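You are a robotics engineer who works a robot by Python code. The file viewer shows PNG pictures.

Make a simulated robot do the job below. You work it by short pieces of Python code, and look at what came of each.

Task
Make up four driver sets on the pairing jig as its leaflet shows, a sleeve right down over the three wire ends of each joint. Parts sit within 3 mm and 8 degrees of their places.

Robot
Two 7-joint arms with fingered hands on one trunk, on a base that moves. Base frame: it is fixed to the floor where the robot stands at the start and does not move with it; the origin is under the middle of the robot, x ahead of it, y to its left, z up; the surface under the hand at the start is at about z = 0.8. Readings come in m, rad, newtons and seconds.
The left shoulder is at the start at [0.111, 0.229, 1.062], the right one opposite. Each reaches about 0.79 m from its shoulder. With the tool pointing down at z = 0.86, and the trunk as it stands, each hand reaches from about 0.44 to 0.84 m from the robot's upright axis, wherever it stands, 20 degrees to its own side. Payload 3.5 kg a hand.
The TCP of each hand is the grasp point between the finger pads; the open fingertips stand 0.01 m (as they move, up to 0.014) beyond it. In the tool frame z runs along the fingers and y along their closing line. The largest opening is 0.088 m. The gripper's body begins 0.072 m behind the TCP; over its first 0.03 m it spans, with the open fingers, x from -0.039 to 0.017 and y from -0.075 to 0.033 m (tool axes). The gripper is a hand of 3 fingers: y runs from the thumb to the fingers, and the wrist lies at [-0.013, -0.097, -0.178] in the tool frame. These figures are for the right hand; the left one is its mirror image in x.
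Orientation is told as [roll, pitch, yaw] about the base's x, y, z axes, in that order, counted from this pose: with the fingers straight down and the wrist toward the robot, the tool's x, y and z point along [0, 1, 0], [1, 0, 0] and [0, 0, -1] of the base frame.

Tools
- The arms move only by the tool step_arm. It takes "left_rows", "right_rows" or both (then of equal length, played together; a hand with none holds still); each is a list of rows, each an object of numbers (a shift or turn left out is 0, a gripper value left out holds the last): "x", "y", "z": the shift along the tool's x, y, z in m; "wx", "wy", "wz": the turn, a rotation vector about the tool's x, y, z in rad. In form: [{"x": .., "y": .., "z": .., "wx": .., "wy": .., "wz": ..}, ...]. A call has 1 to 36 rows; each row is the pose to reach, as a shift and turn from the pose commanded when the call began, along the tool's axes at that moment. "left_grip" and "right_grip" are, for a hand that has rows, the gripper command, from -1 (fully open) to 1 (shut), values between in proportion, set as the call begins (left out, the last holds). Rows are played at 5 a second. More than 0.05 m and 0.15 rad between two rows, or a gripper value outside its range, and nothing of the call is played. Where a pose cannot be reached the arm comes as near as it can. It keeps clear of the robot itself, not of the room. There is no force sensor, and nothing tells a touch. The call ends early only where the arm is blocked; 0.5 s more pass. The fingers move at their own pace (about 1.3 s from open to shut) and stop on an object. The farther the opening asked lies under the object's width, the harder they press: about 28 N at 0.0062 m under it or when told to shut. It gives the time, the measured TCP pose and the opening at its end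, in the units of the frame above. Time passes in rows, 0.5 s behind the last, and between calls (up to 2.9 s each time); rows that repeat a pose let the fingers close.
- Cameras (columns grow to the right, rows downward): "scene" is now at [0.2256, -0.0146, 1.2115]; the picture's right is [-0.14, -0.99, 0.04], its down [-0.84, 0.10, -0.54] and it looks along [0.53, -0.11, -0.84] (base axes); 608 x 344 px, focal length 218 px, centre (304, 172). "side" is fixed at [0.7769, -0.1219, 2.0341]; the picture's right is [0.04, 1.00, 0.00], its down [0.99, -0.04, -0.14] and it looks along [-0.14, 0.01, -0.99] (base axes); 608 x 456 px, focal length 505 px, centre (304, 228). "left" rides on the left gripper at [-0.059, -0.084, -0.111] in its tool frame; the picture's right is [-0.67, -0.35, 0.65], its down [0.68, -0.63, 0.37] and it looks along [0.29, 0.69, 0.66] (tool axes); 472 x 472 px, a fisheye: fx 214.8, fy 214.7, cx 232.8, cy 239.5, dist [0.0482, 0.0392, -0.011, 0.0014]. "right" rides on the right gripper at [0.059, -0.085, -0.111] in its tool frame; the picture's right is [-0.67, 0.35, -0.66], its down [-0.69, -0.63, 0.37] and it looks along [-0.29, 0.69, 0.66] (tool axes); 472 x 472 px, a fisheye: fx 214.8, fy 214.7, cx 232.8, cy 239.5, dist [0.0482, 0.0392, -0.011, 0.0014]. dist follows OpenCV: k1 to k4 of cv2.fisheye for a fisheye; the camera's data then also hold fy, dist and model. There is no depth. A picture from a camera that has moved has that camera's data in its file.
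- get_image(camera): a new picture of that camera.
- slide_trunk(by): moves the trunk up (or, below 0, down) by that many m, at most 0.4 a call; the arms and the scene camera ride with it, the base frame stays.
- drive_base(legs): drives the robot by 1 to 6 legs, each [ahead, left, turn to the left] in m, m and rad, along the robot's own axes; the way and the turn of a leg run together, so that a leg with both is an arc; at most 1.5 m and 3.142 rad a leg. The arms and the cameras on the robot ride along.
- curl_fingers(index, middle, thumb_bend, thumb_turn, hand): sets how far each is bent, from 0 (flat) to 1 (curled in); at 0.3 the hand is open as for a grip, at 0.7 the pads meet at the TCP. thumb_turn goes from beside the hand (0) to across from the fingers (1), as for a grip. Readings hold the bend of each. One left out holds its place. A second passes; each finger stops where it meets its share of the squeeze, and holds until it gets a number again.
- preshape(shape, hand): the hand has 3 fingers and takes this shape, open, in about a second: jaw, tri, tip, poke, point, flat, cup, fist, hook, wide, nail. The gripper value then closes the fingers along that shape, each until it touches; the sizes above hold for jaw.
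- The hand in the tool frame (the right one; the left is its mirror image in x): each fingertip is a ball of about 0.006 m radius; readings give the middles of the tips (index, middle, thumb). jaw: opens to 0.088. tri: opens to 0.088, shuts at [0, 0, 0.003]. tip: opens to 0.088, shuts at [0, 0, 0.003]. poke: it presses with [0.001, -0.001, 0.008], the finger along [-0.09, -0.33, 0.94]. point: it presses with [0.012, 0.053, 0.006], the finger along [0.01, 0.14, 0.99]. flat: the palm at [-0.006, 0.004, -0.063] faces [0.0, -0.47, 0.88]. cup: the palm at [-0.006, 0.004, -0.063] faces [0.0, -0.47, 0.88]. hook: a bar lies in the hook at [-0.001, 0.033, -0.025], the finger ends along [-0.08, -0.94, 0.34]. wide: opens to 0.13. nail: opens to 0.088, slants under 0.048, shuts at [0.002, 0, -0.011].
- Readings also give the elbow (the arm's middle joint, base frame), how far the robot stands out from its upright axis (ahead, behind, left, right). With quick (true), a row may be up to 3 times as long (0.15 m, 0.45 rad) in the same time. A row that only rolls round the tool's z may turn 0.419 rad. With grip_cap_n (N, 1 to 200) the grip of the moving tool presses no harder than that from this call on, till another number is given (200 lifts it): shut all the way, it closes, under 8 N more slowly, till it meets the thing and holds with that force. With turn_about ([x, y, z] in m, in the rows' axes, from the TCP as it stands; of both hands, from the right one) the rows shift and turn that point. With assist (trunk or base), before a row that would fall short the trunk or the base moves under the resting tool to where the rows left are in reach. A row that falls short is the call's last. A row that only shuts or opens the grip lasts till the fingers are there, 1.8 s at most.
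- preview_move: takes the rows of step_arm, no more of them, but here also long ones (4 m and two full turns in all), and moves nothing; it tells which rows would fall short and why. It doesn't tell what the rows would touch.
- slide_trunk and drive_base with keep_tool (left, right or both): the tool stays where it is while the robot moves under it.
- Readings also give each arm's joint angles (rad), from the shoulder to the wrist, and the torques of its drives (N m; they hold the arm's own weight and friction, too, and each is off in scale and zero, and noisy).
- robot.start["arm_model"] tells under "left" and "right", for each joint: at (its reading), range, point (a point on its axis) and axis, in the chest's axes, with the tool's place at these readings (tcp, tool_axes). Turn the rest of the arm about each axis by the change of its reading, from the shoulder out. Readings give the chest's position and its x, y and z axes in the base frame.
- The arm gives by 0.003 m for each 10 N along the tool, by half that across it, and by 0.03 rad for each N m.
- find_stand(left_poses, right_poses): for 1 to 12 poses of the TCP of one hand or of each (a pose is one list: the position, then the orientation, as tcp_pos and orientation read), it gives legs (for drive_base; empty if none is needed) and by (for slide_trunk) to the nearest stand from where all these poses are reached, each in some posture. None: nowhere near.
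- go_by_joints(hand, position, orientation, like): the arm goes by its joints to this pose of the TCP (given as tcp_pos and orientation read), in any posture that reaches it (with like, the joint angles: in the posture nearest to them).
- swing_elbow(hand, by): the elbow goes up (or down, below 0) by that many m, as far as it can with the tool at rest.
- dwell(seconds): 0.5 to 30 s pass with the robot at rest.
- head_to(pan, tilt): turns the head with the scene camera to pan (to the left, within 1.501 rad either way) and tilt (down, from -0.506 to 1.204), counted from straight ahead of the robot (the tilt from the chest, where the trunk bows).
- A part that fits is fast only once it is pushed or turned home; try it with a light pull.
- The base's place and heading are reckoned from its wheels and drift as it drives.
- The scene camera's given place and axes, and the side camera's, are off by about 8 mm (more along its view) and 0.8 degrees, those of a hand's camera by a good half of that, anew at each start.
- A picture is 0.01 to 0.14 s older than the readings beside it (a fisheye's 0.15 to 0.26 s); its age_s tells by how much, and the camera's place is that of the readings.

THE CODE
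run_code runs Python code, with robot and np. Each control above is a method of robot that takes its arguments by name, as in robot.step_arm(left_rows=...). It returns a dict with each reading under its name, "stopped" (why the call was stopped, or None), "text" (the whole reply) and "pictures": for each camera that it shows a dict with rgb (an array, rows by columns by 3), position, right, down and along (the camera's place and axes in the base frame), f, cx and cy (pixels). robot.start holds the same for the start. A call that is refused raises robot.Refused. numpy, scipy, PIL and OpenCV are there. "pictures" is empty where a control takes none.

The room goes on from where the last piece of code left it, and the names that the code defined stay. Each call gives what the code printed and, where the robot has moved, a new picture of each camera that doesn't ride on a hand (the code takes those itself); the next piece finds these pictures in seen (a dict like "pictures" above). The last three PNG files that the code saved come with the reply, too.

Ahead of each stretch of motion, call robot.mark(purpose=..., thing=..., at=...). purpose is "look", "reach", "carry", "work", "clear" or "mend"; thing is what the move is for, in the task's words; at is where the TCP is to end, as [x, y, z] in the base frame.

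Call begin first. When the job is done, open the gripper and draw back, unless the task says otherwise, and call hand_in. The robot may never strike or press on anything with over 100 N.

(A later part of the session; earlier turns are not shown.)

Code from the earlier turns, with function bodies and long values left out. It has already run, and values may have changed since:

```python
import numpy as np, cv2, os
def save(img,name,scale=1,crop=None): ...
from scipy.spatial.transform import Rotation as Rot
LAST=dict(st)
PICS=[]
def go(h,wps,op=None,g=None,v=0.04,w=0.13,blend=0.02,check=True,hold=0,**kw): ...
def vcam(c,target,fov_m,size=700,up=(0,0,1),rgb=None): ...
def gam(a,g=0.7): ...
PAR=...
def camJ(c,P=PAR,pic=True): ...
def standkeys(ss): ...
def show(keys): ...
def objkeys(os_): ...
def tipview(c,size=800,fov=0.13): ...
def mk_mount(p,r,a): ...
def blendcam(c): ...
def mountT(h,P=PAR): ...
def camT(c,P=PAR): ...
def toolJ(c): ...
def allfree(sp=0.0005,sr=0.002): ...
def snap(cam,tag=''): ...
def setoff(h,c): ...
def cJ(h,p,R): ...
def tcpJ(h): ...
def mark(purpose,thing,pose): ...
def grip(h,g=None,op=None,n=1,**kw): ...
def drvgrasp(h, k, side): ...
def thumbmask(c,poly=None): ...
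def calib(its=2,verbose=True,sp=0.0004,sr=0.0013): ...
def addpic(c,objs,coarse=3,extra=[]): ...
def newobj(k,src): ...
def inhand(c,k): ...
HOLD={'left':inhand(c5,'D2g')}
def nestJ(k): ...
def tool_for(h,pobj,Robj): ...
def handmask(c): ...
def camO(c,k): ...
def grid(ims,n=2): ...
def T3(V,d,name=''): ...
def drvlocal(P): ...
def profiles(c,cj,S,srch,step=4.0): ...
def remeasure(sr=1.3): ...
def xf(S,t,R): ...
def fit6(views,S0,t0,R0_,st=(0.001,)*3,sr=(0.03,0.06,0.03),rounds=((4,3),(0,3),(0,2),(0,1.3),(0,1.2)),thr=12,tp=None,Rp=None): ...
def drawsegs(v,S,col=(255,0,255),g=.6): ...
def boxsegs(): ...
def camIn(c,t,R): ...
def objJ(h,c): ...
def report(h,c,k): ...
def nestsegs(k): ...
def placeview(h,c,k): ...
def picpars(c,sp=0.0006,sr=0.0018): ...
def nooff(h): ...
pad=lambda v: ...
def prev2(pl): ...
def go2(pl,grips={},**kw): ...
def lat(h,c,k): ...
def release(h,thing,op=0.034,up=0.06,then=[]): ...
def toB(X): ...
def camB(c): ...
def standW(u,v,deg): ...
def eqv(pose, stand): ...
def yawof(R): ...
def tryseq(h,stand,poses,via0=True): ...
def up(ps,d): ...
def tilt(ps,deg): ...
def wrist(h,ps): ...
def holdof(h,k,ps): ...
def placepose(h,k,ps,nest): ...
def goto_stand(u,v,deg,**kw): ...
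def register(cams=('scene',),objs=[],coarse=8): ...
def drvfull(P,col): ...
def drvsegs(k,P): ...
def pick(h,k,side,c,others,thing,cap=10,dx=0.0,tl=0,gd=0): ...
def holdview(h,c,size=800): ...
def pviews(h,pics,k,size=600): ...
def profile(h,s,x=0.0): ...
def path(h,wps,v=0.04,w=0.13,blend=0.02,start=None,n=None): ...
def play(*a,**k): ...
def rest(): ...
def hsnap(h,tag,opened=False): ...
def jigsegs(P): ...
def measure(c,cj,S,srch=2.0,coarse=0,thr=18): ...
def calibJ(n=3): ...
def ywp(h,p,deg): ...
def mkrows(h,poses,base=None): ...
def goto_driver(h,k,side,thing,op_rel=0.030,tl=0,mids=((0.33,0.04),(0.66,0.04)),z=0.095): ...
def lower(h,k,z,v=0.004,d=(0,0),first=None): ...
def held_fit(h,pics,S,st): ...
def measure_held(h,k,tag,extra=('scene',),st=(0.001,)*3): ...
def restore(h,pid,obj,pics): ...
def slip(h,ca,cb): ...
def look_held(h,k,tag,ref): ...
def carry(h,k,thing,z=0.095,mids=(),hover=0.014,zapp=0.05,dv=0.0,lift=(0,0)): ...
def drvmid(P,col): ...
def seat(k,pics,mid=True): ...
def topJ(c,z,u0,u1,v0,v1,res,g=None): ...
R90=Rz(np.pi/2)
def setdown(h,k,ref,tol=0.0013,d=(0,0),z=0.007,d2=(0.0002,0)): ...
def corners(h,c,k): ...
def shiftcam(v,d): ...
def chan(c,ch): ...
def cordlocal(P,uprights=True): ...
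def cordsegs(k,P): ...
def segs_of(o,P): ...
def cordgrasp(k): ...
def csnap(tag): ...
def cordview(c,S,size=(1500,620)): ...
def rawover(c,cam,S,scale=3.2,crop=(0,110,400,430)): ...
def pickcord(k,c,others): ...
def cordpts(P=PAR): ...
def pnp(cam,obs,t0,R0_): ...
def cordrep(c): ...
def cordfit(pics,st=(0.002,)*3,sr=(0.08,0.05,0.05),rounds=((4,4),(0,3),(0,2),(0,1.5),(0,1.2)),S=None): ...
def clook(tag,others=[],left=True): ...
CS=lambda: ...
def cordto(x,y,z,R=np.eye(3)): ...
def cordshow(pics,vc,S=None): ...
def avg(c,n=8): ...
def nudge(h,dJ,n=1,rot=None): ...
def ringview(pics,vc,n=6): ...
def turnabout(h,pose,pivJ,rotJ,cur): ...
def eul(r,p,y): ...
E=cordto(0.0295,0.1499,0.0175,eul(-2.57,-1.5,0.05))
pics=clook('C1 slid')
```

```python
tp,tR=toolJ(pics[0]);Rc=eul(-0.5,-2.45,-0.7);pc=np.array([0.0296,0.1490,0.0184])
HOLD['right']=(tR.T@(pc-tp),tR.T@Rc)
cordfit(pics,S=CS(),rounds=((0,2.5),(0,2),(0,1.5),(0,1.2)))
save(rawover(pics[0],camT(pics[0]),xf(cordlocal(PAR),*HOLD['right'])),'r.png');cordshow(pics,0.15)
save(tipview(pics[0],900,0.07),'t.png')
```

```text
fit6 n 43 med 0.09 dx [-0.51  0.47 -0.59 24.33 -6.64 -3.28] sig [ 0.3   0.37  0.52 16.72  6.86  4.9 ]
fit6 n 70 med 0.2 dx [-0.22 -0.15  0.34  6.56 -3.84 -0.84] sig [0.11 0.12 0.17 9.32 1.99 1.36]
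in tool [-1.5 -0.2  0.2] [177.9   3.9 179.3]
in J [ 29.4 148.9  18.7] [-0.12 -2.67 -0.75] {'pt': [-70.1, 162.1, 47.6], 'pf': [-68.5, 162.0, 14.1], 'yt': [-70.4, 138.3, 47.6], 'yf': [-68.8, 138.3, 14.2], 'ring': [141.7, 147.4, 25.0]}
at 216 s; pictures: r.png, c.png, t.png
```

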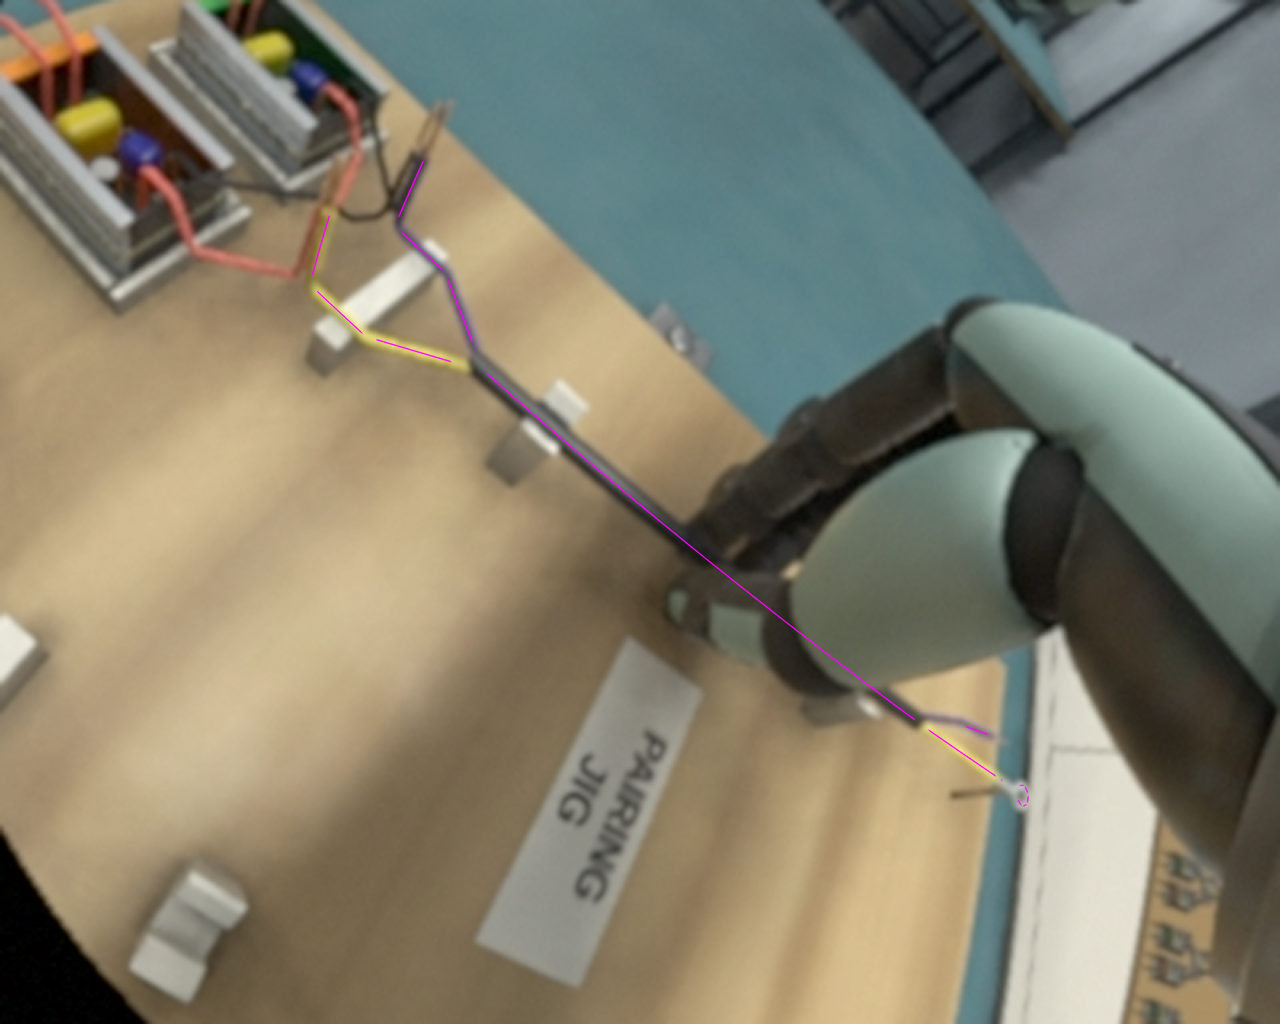

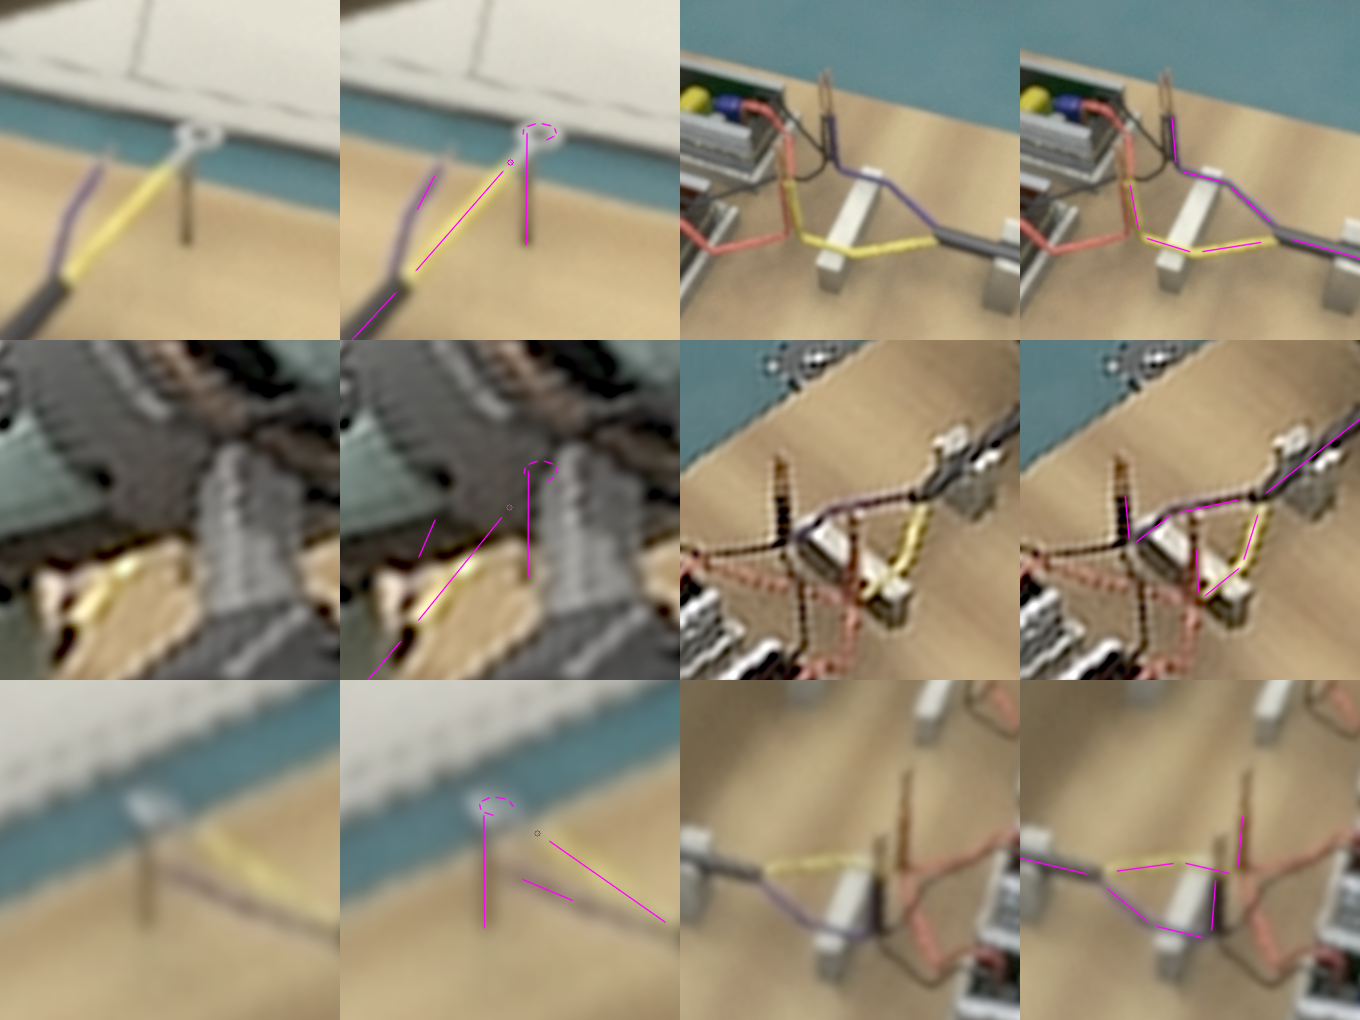

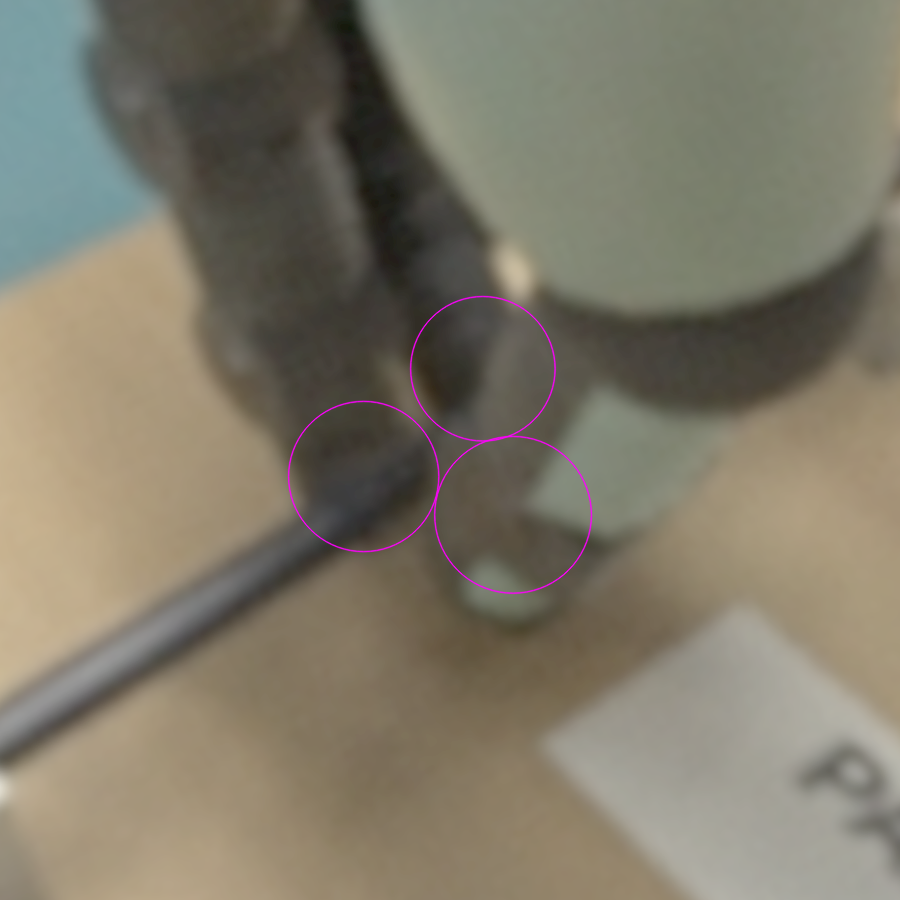

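```python
np.set_printoptions(linewidth=200,suppress=True,precision=4)
pl=PICS if isinstance(PICS,list) else list(PICS.values())
for c in pl:
    if c['cam']=='right' and c['id']>=121:
        s=c['state'];p,R=toolJ(c)
        print(c['id'],c['tag'][:14].ljust(14),np.round(p*1000,1),np.round(Rot.from_matrix(R@R90.T).as_rotvec()*1000),s['right_tcp_pos'],s['right_joint angles'],s['chest position'],s['chest axes'][0])
print(LAST['text'])
```

```text
121 C1 lifted      [  50.6 -286.5   58.6] [ -68.   78. -190.] [0.7069, -0.4458, 0.8679] [1.169, 0.995, -0.433, 1.48, 2.304, -1.951, -0.103] [0.1535, -0.3269, 1.0366] [0.9346, 0.2084, -0.2882]
123 C1 above set1  [ 33.8 150.4  46.1] [ -53.   82. -310.] [0.5978, -0.0229, 0.8564] [1.696, 0.031, -0.773, 0.897, 1.63, -1.506, 0.258] [0.1541, -0.3268, 1.0356] [0.9344, 0.2079, -0.2891]
126 C1 low set1    [ 30.5 148.2  21.2] [ -46.   78. -340.] [0.5951, -0.0259, 0.832] [1.634, 0.042, -0.805, 0.956, 1.566, -1.457, 0.291] [0.1541, -0.3268, 1.0356] [0.9345, 0.2079, -0.2891]
129 C1 in set1     [ 30.7 149.   10.7] [ -45.   78. -340.] [0.5961, -0.0248, 0.8197] [1.618, 0.033, -0.81, 0.944, 1.55, -1.436, 0.271] [0.1537, -0.3268, 1.0356] [0.9346, 0.2079, -0.2887]
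132 C1 eased       [ 30.  149.   10.6] [ -43.   76. -340.] [0.5944, -0.0248, 0.8207] [1.614, 0.035, -0.812, 0.949, 1.546, -1.435, 0.272] [0.1536, -0.3271, 1.0356] [0.9346, 0.208, -0.2885]
135 C1 levelled    [ 29.6 148.2  10.7] [ -48.  116. -339.] [0.5941, -0.0259, 0.8207] [1.623, 0.026, -0.794, 0.911, 1.587, -1.454, 0.258] [0.1538, -0.3268, 1.0356] [0.9345, 0.2079, -0.2888]
138 C1 levelled 2  [ 29.6 150.1  10.7] [ -55.  150. -338.] [0.5935, -0.0239, 0.8209] [1.641, 0.003, -0.777, 0.846, 1.62, -1.466, 0.234] [0.154, -0.327, 1.0356] [0.9345, 0.208, -0.2889]
141 C1 recentred   [ 29.6 149.9  10.8] [ -54.  150. -337.] [0.5935, -0.0241, 0.821] [1.641, 0.005, -0.777, 0.848, 1.62, -1.466, 0.234] [0.1537, -0.3269, 1.0356] [0.9346, 0.208, -0.2887]
144 C1 recentred   [ 29.6 149.7  10.8] [ -55.  150. -337.] [0.5935, -0.0243, 0.8211] [1.639, 0.005, -0.777, 0.848, 1.62, -1.466, 0.234] [0.1537, -0.3268, 1.0356] [0.9346, 0.2079, -0.2887]
147 C1 recentred   [ 30.2 147.8  10.9] [ -54.  150. -337.] [0.5951, -0.0272, 0.8216] [1.635, 0.01, -0.775, 0.855, 1.621, -1.47, 0.236] [0.1536, -0.3268, 1.0356] [0.9346, 0.2079, -0.2886]
150 C1 released    [ 29.9 147.3  14.4] [ -54.  150. -336.] [0.5954, -0.0273, 0.8245] [1.639, 0.016, -0.773, 0.866, 1.625, -1.478, 0.246] [0.154, -0.3269, 1.0356] [0.9345, 0.2079, -0.289]
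153 C1 regrasp     [ 28.4 149.6  21.8] [ -4.  -2. -29.] [0.5918, -0.0255, 0.8327] [1.623, 0.012, -0.728, 0.89, 1.669, -1.487, -0.112] [0.1541, -0.3268, 1.0356] [0.9345, 0.2079, -0.2891]
156 C1 pinched     [ 28.4 149.6  21.8] [ -4.  -2. -30.] [0.5918, -0.0254, 0.8326] [1.623, 0.012, -0.728, 0.89, 1.669, -1.487, -0.112] [0.1541, -0.3267, 1.0355] [0.9345, 0.2079, -0.2891]
159 C1 over pin    [ 27.3 150.   22.2] [ 34.   4. -22.] [0.5923, -0.0237, 0.833] [1.597, 0.024, -0.714, 0.92, 1.67, -1.466, -0.131] [0.1541, -0.3268, 1.0355] [0.9344, 0.2079, -0.2891]
162 C1 on pin      [ 27.7 150.8  19.9] [ 35.  21. -22.] [0.5919, -0.0237, 0.8294] [1.602, 0.014, -0.707, 0.888, 1.684, -1.47, -0.147] [0.1542, -0.3268, 1.0355] [0.9344, 0.2079, -0.2892]
165 C1 slid        [ 27.8 149.   18.9] [ 35.  21. -22.] [0.5925, -0.025, 0.829] [1.597, 0.019, -0.707, 0.895, 1.684, -1.471, -0.145] [0.1541, -0.3267, 1.0355] [0.9344, 0.2078, -0.2891]
t: 0.0
left_tcp_pos: [0.4589, 0.048, 1.0888]
left_orientation: [0.003, 0.0, -0.001]
left_opening: 0.0876
left_shape: jaw
left_bend: [0.3, 0.3, 0.3, 0.97]
left_fingertips: [[-0.0055, 0.0489, 0.0022], [0.0087, 0.05, 0.003], [-0.0003, -0.0503, 0.0015]]
left_joint angles: [2.758, 1.037, -1.74, 2.009, 2.244, -1.574, 1.95]
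left_joint torques: [9.35, 1.29, 3.75, -3.8, -0.32, -0.19, -0.03]
left_elbow: [0.2795, 0.3383, 1.2916]
right_tcp_pos: [0.4083, -0.4016, 1.137]
right_orientation: [0.002, 0.002, -0.001]
right_opening: 0.0876
right_shape: jaw
right_bend: [0.3, 0.3, 0.3, 0.97]
right_fingertips: [[0.0048, 0.0496, 0.0021], [-0.0091, 0.0497, 0.0038], [0.0001, -0.0506, 0.0016]]
right_joint angles: [1.044, 2.532, -0.44, 1.909, 2.719, -1.316, 0.543]
right_joint torques: [2.25, 7.52, 4.53, -5.69, 0.01, 0.23, 0.06]
right_elbow: [0.0268, -0.4375, 1.2422]
trunk travel left (down, up): [-0.125, 0.33]
robot x, y, heading: [-0.004, -0.0001, -0.001]
stands out: [0.522, 0.238, 0.4, 0.51]
chest position: [0.0592, -0.0, 1.0383]
chest axes: [[0.9587, 0.0003, -0.2843], [0.0, 1.0, 0.001], [0.2843, -0.0009, 0.9587]]
head pan, tilt: [-0.147, 0.712]
at 216 s; pictures: none, as the robot has not moved
```

```python
E=cordto(0.0297,0.1497,0.0262,eul(0,0.2,0))
go('right',[E],v=0.004,w=0.03)
pics=clook('C1 free');print(LAST['right_fingertips'],LAST['right_opening'],toolJ(pics[0])[0])
cordfit(pics,S=CS(),rounds=((4,4),(0,4),(0,3),(0,2),(0,1.5),(0,1.2)))
ringview(pics,0.15);save(rawover(pics[0],camT(pics[0]),xf(cordlocal(PAR),*HOLD['right'])),'r.png')
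```

```text
right t 217.0 tcp [ 0.5945 -0.0239  0.8381] ori [ 0.072 -0.032  1.776] err mm [ 2.7 -2.   2.2] rot mrad [-0. -4. -0.] open 0.0012
168 C1 free {'jig': (115, 0.08)} [-1.44 -0.33 -1.17  0.89  0.53  0.11]
169 C1 free {'jig': (147, 0.07)} [-0.06  0.05  0.08  0.06  0.3   0.39]
170 C1 free {'jig': (166, 0.1)} [ 0.12 -1.15 -0.07  0.45  1.53  1.  ]
offset mm [-1.1  1.7 -0.9] mrad [-2.1  2.5 -0.5]
[[0.004, 0.005, 0.0052], [-0.009, 0.0074, 0.0026], [-0.0003, -0.0085, 0.0033]] 0.0 [0.0295 0.1505 0.0266]
fit6 n 10 med 0.18 dx [-2.24  0.9  -0.11 14.95 32.03 21.68] sig [ 0.88  1.66  1.41 55.84 20.62 19.84]
fit6 n 22 med 0.23 dx [-1.45  0.34  1.68 68.55 36.21 25.42] sig [ 0.23  0.33  0.28 48.07  4.14  3.42]
in tool [ 0.   0.2 -1.4] [-178.3    1.8  177.9]
in J [ 29.6 150.7  28. ] [3.88 2.32 1.53] {'pt': [-67.3, 157.7, 66.1], 'pf': [-68.7, 159.9, 32.7], 'yt': [-66.7, 134.0, 64.5], 'yf': [-68.2, 136.2, 31.1], 'ring': [142.0, 153.6, 24.4]}
frame diff 4.2191014
frame diff 8.776555
at 217 s; pictures: scene, side, d.png, r.png
```

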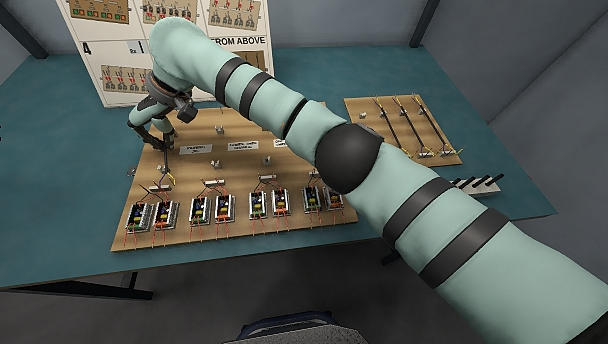

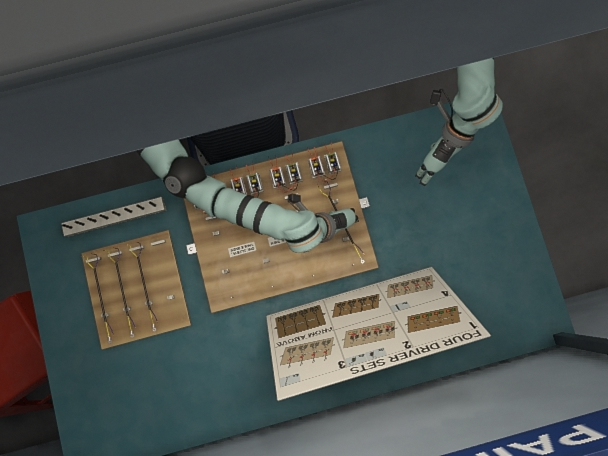

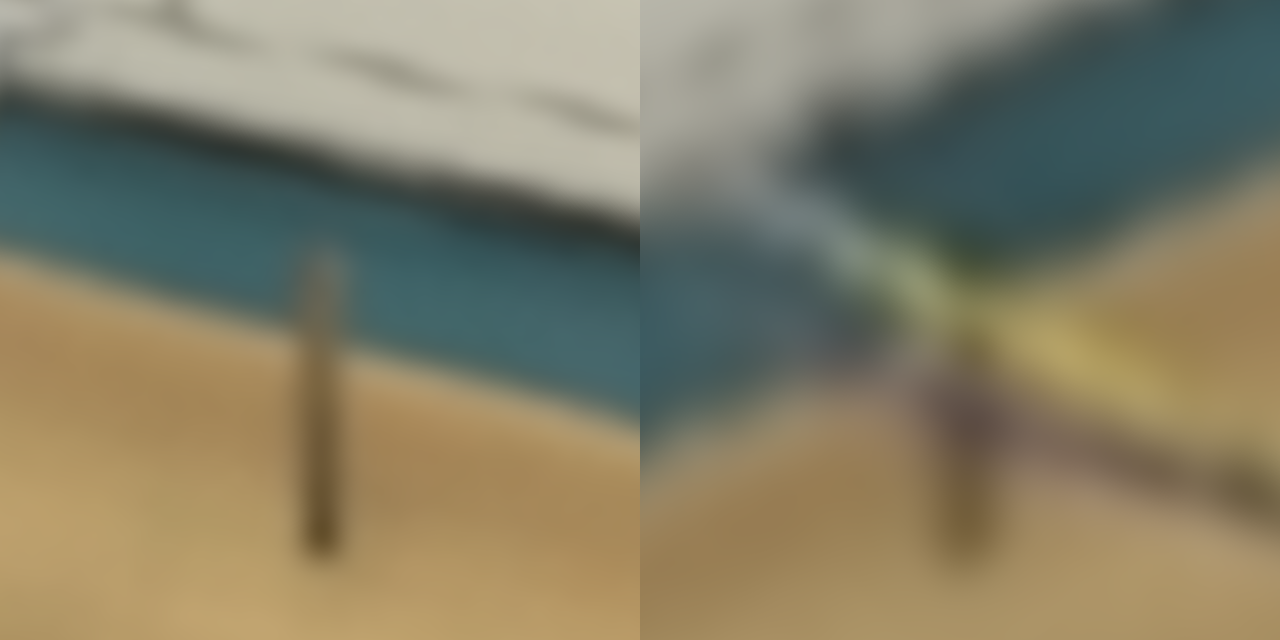

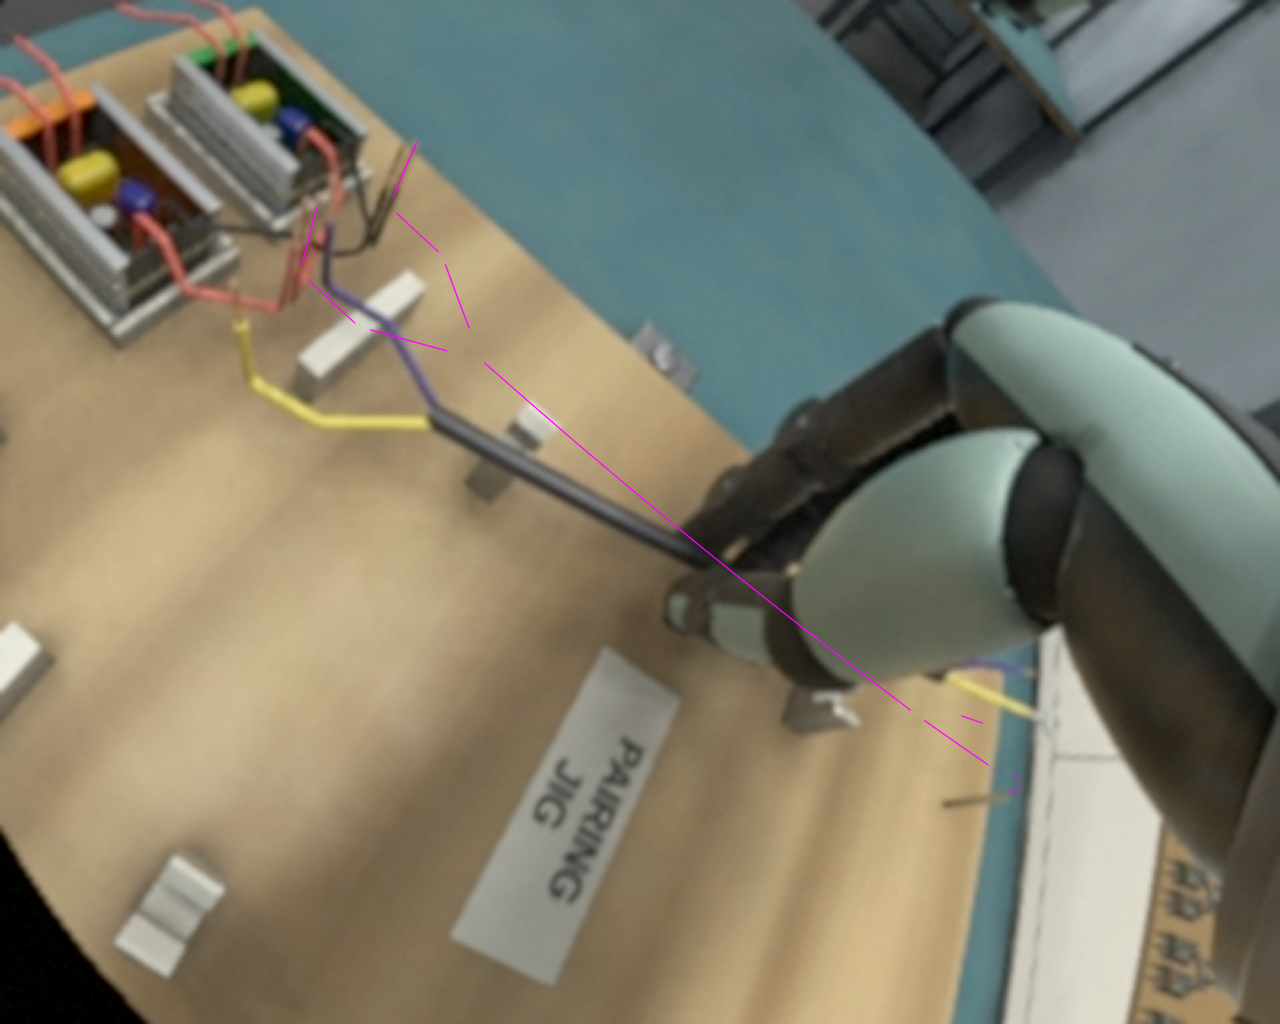

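```python
def cordsearch(pics,yaws=np.arange(-6,25,1.0),pitches=np.arange(-8,8.1,1.0),zs=None):
    c=pics[0];ct=camT(c);t0,R0=HOLD['right'];e0=Rot.from_matrix(R0).as_euler('xyz',degrees=True);S=CS();res=[]
    for y in yaws:
        for p in pitches:
            R=eul(180,p,180-y);Sx=xf(S,t0,R)
            idx,ts,U,N,RS,xs=profiles(c,ct,Sx,2.0)
            res.append((np.clip(RS[:,np.abs(xs)<=1.5].max(1),0,50).sum() if len(idx) else 0,y,p))
    res.sort(reverse=True);print(np.round(res[:4],1).tolist())
    HOLD['right']=(t0,eul(180,res[0][2],180-res[0][1]))
HOLD['right']=(np.array([-0.0012,0,0.0]),HOLD['right'][1])
cordsearch(pics)
cordfit(pics,S=CS(),rounds=((3,3),(0,3),(0,2),(0,1.5),(0,1.2)))
save(rawover(pics[0],camT(pics[0]),xf(cordlocal(PAR),*HOLD['right'])),'r.png');cordshow(pics,0.15)
```

```text
[[1698.3, 12.0, 7.0], [1661.8, 12.0, 6.0], [1635.2, 12.0, 8.0], [1604.5, 13.0, 6.0]]
fit6 n 38 med 0.08 dx [  0.13   0.22  -0.41  91.27 -24.93 -12.56] sig [ 0.18  0.29  0.55 18.81  6.95  3.11]
fit6 n 60 med 0.15 dx [  0.32  -0.24   0.45  70.87 -21.64 -11.11] sig [ 0.1   0.11  0.2  10.26  2.4   1.25]
in tool [-1.5 -0.2 -0.5] [-175.8    8.2  168.7]
in J [ 31.1 150.3  26.9] [ 6.93 -4.49 10.42] {'pt': [-69.3, 139.7, 53.8], 'pf': [-67.4, 144.2, 20.7], 'yt': [-64.8, 116.6, 51.0], 'yf': [-63.0, 121.0, 17.8], 'ring': [141.3, 170.5, 36.8]}
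at 217 s; pictures: r.png, c.png
```

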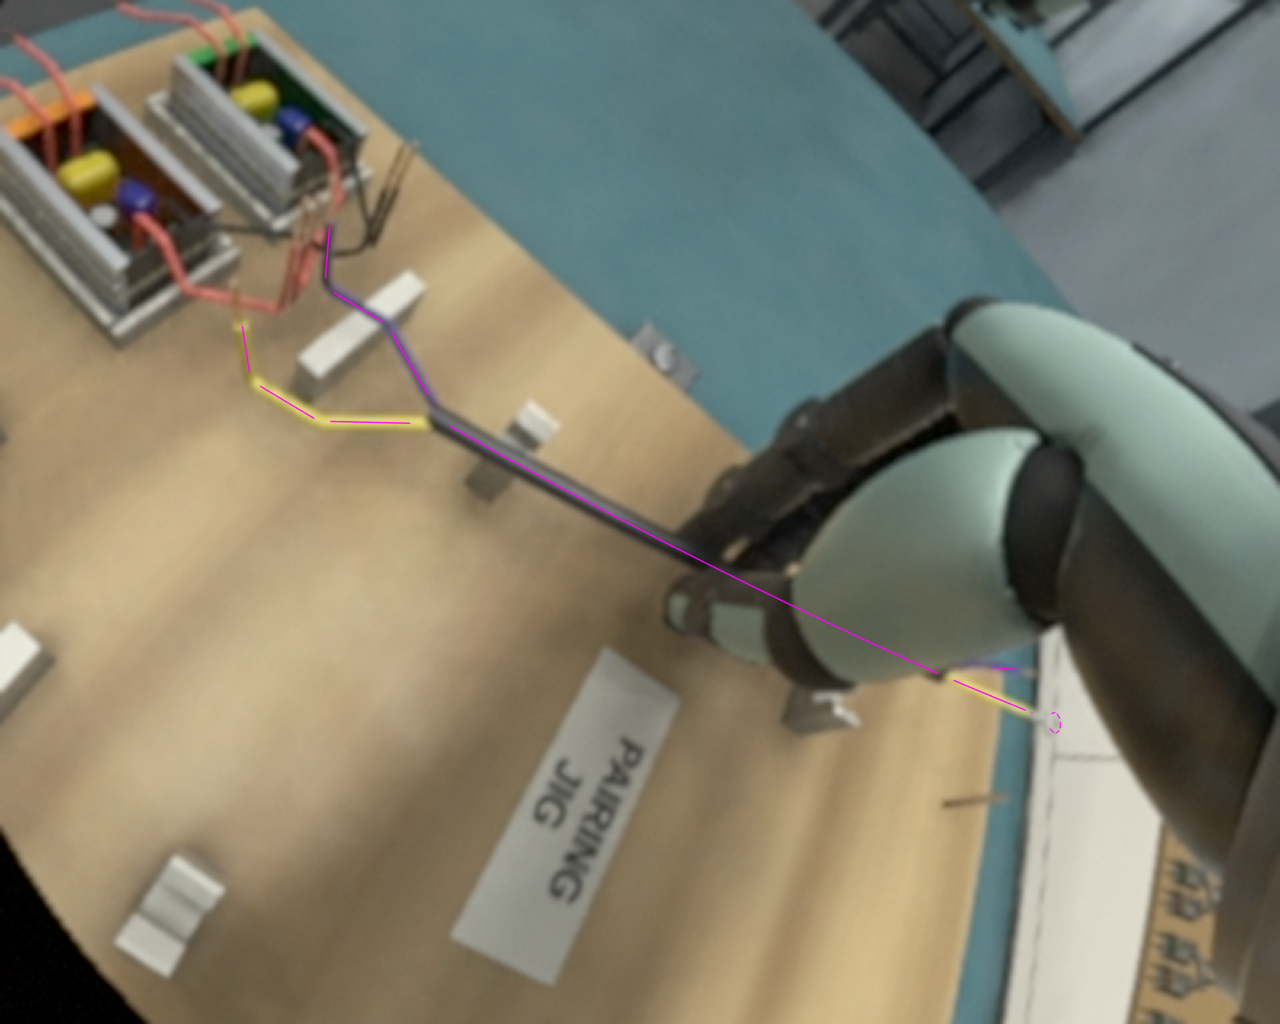

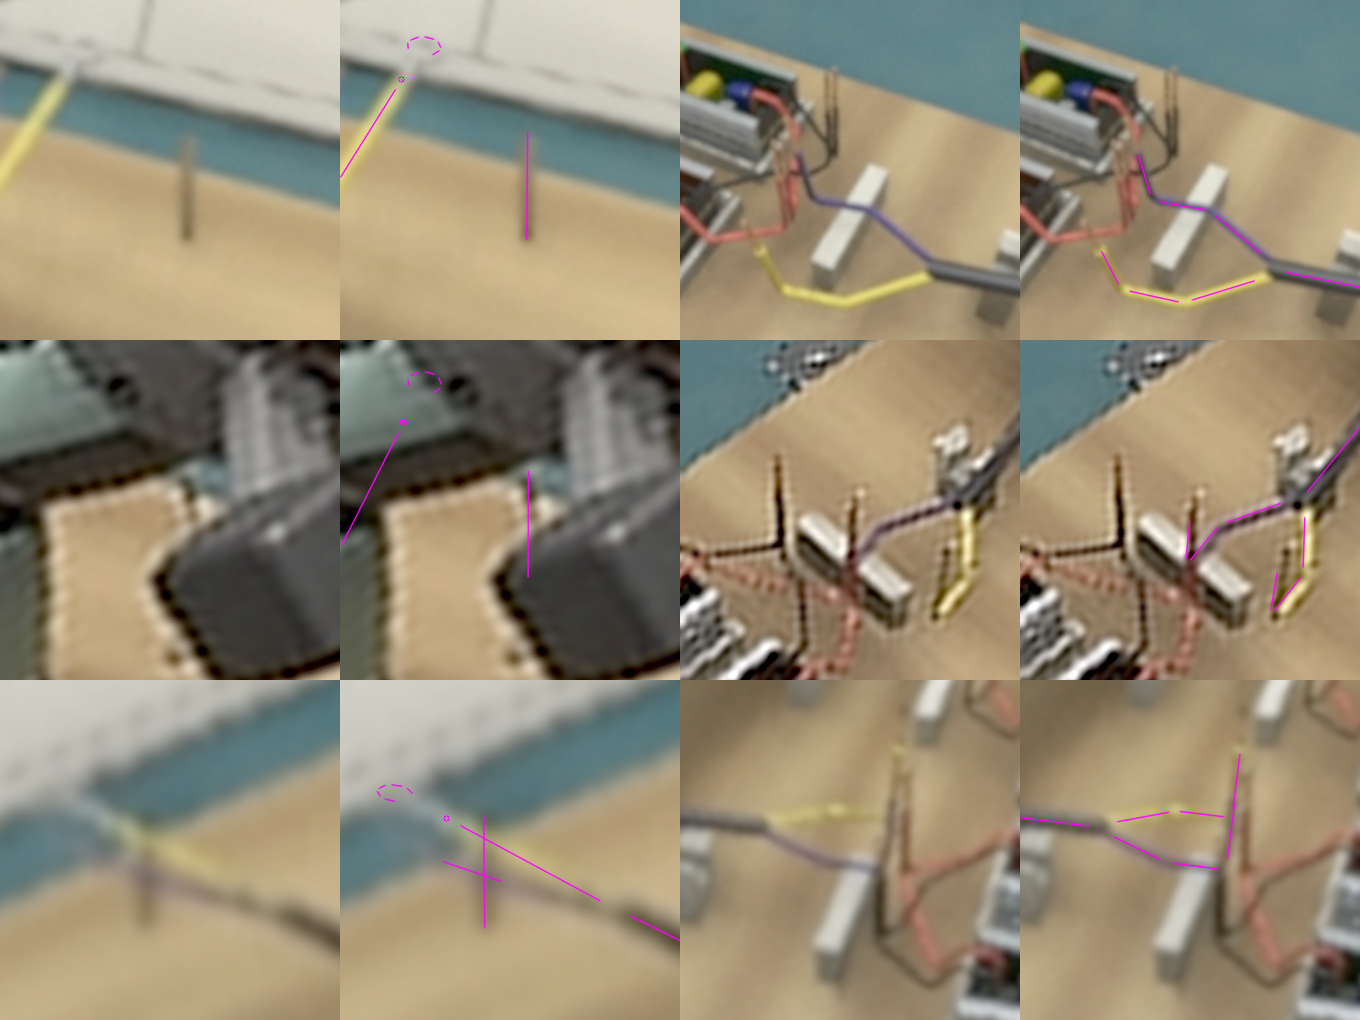

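```python
E1=cordto(0.0315,0.150,0.030,eul(3,-0.5,6));E2=cordto(0.031,0.150,0.030,eul(0,0.3,0.5));E=cordto(0.0298,0.150,0.027,eul(0,0.3,0))
go('right',[E1,E2,E],v=0.005,w=0.05,blend=0.002)
pics=clook('C1 aligned');print(LAST['right_fingertips'],LAST['right_opening'],toolJ(pics[0])[0])
cordfit(pics,S=CS(),rounds=((4,4),(0,4),(0,3),(0,2),(0,1.5),(0,1.2)))
ringview(pics,0.15);save(rawover(pics[0],camT(pics[0]),xf(cordlocal(PAR),*HOLD['right'])),'r.png')
```

```text
right t 219.5 tcp [ 0.5936 -0.0234  0.8379] ori [0.133 0.099 1.591] err mm [ 3.  -1.2  1.8] rot mrad [ 3. -1. -1.] open 0.0012
171 C1 aligned {'jig': (129, 0.1)} [-1.36 -0.91 -0.39 -0.13 -0.55  1.65]
172 C1 aligned {'jig': (146, 0.08)} [-0.09 -0.07  0.06  0.3   0.29  0.41]
173 C1 aligned {'jig': (166, 0.1)} [ 0.14 -1.29 -0.04  0.57  1.46  0.97]
offset mm [-0.9  1.7 -1.5] mrad [-4.5 -0.4 -0.4]
[[0.004, 0.005, 0.0052], [-0.009, 0.0074, 0.0026], [-0.0001, -0.0077, 0.0025]] 0.0012 [0.0281 0.1505 0.0274]
fit6 n 8 med 0.12 dx [-0.46 -0.36 -0.97 -8.08  2.56 12.56] sig [ 1.13  0.62  1.16 46.45 17.06 10.58]
fit6 n 28 med 0.23 dx [  -1.08   -0.03    0.36 -102.85    6.63   19.52] sig [ 0.31  0.28  0.25 27.59  2.19  3.22]
in tool [-0.4 -0.5 -0.7] [178.1   7.9 167.6]
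in J [ 28.5 150.   28. ] [-5.71  0.86  1.1 ] {'pt': [-69.4, 163.3, 61.6], 'pf': [-69.9, 159.9, 28.3], 'yt': [-68.9, 139.6, 64.0], 'yf': [-69.4, 136.3, 30.7], 'ring': [141.0, 152.2, 27.3]}
frame diff 1.073005
frame diff 5.5326204
at 220 s; pictures: scene, side, d.png, r.png
```

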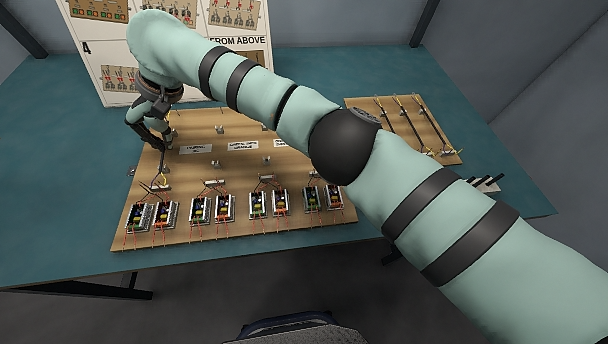

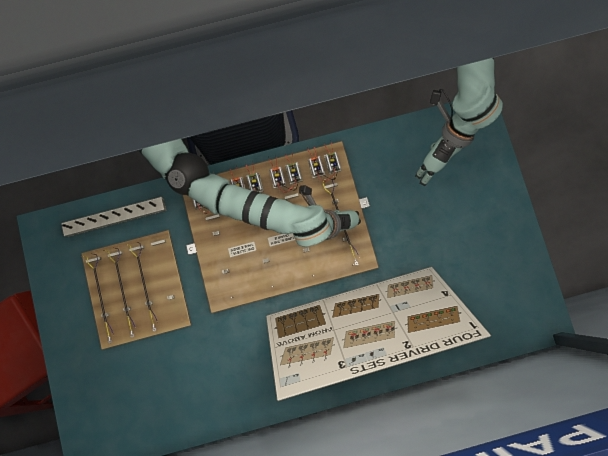

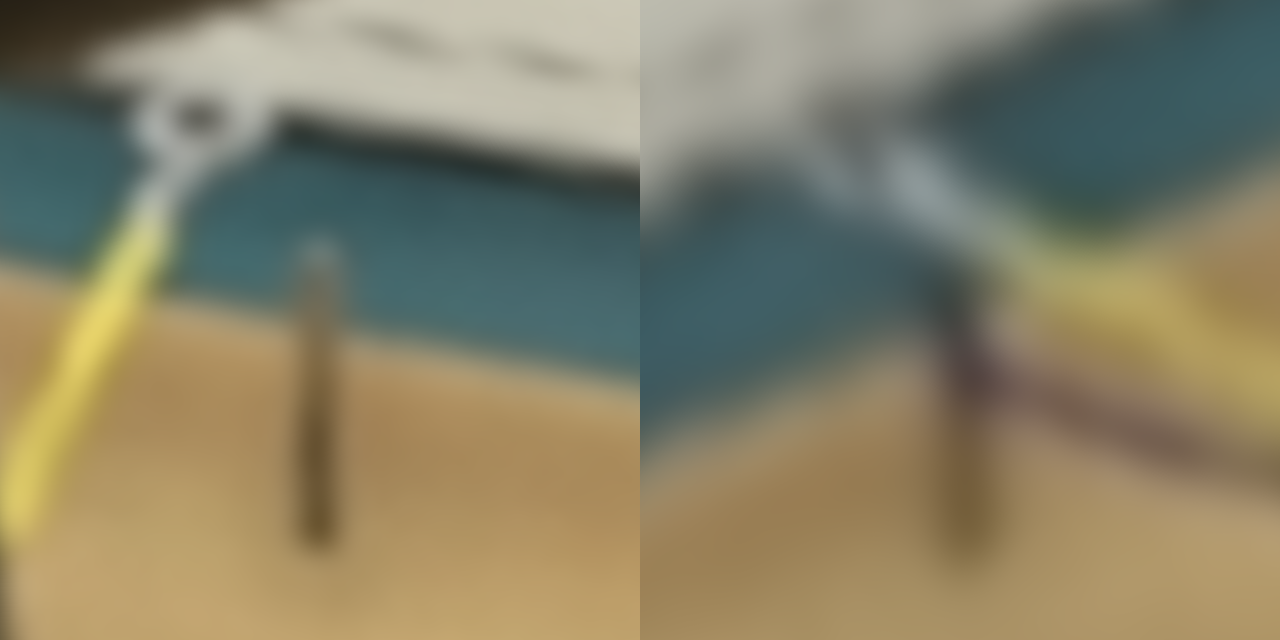

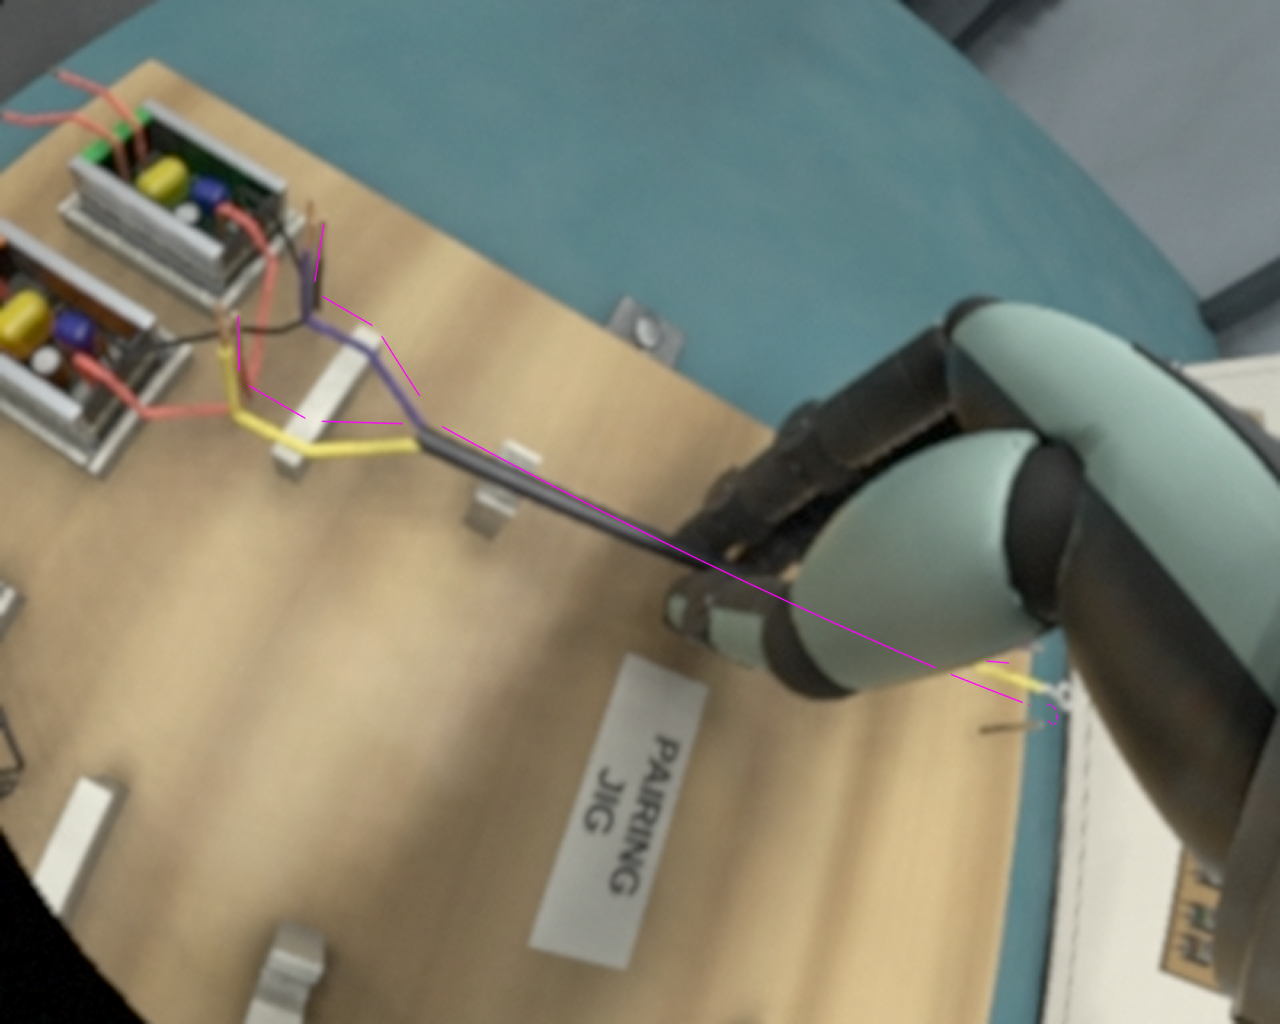

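```python
HOLD['right']=(np.array([-0.0015,0,-0.0003]),HOLD['right'][1])
cordsearch(pics,pitches=np.arange(0,18,1.0))
cordfit(pics,S=CS(),rounds=((3,3),(0,3),(0,2),(0,1.5),(0,1.2)))
save(rawover(pics[0],camT(pics[0]),xf(cordlocal(PAR),*HOLD['right'])),'r.png');cordshow(pics,0.15)
p,R=objJ('right',pics[0])
v=vcam(camJ(pics[2]),p,0.28,(1200,700),up=(0,0,1),rgb=avg(pics[2]));v['rgb']=np.clip(v['rgb'],0,255).astype(np.uint8);save(gam(v['rgb'],.7),'l.png')
```

```text
[[1658.7, 15.0, 10.0], [1628.3, 14.0, 12.0], [1612.8, 15.0, 9.0], [1609.8, 15.0, 11.0]]
fit6 n 37 med 0.08 dx [ -0.28   0.15   0.12 -11.01 -10.25  -3.46] sig [ 0.25  0.31  0.63 21.84  7.59  3.49]
fit6 n 69 med 0.13 dx [ -0.1   -0.13   0.68 -29.02  -5.57  -1.34] sig [0.1  0.09 0.15 9.57 1.75 1.05]
in tool [-1.3 -0.2 -0.9] [178.3  10.3 165.1]
in J [ 29.5 150.1  28.1] [-5.08 -1.44  3.7 ] {'pt': [-70.2, 158.5, 58.0], 'pf': [-69.2, 155.6, 24.6], 'yt': [-68.7, 134.9, 60.1], 'yf': [-67.7, 131.9, 26.7], 'ring': [141.7, 157.4, 32.0]}
frame diff 6.8800874
at 220 s; pictures: r.png, c.png, l.png
```

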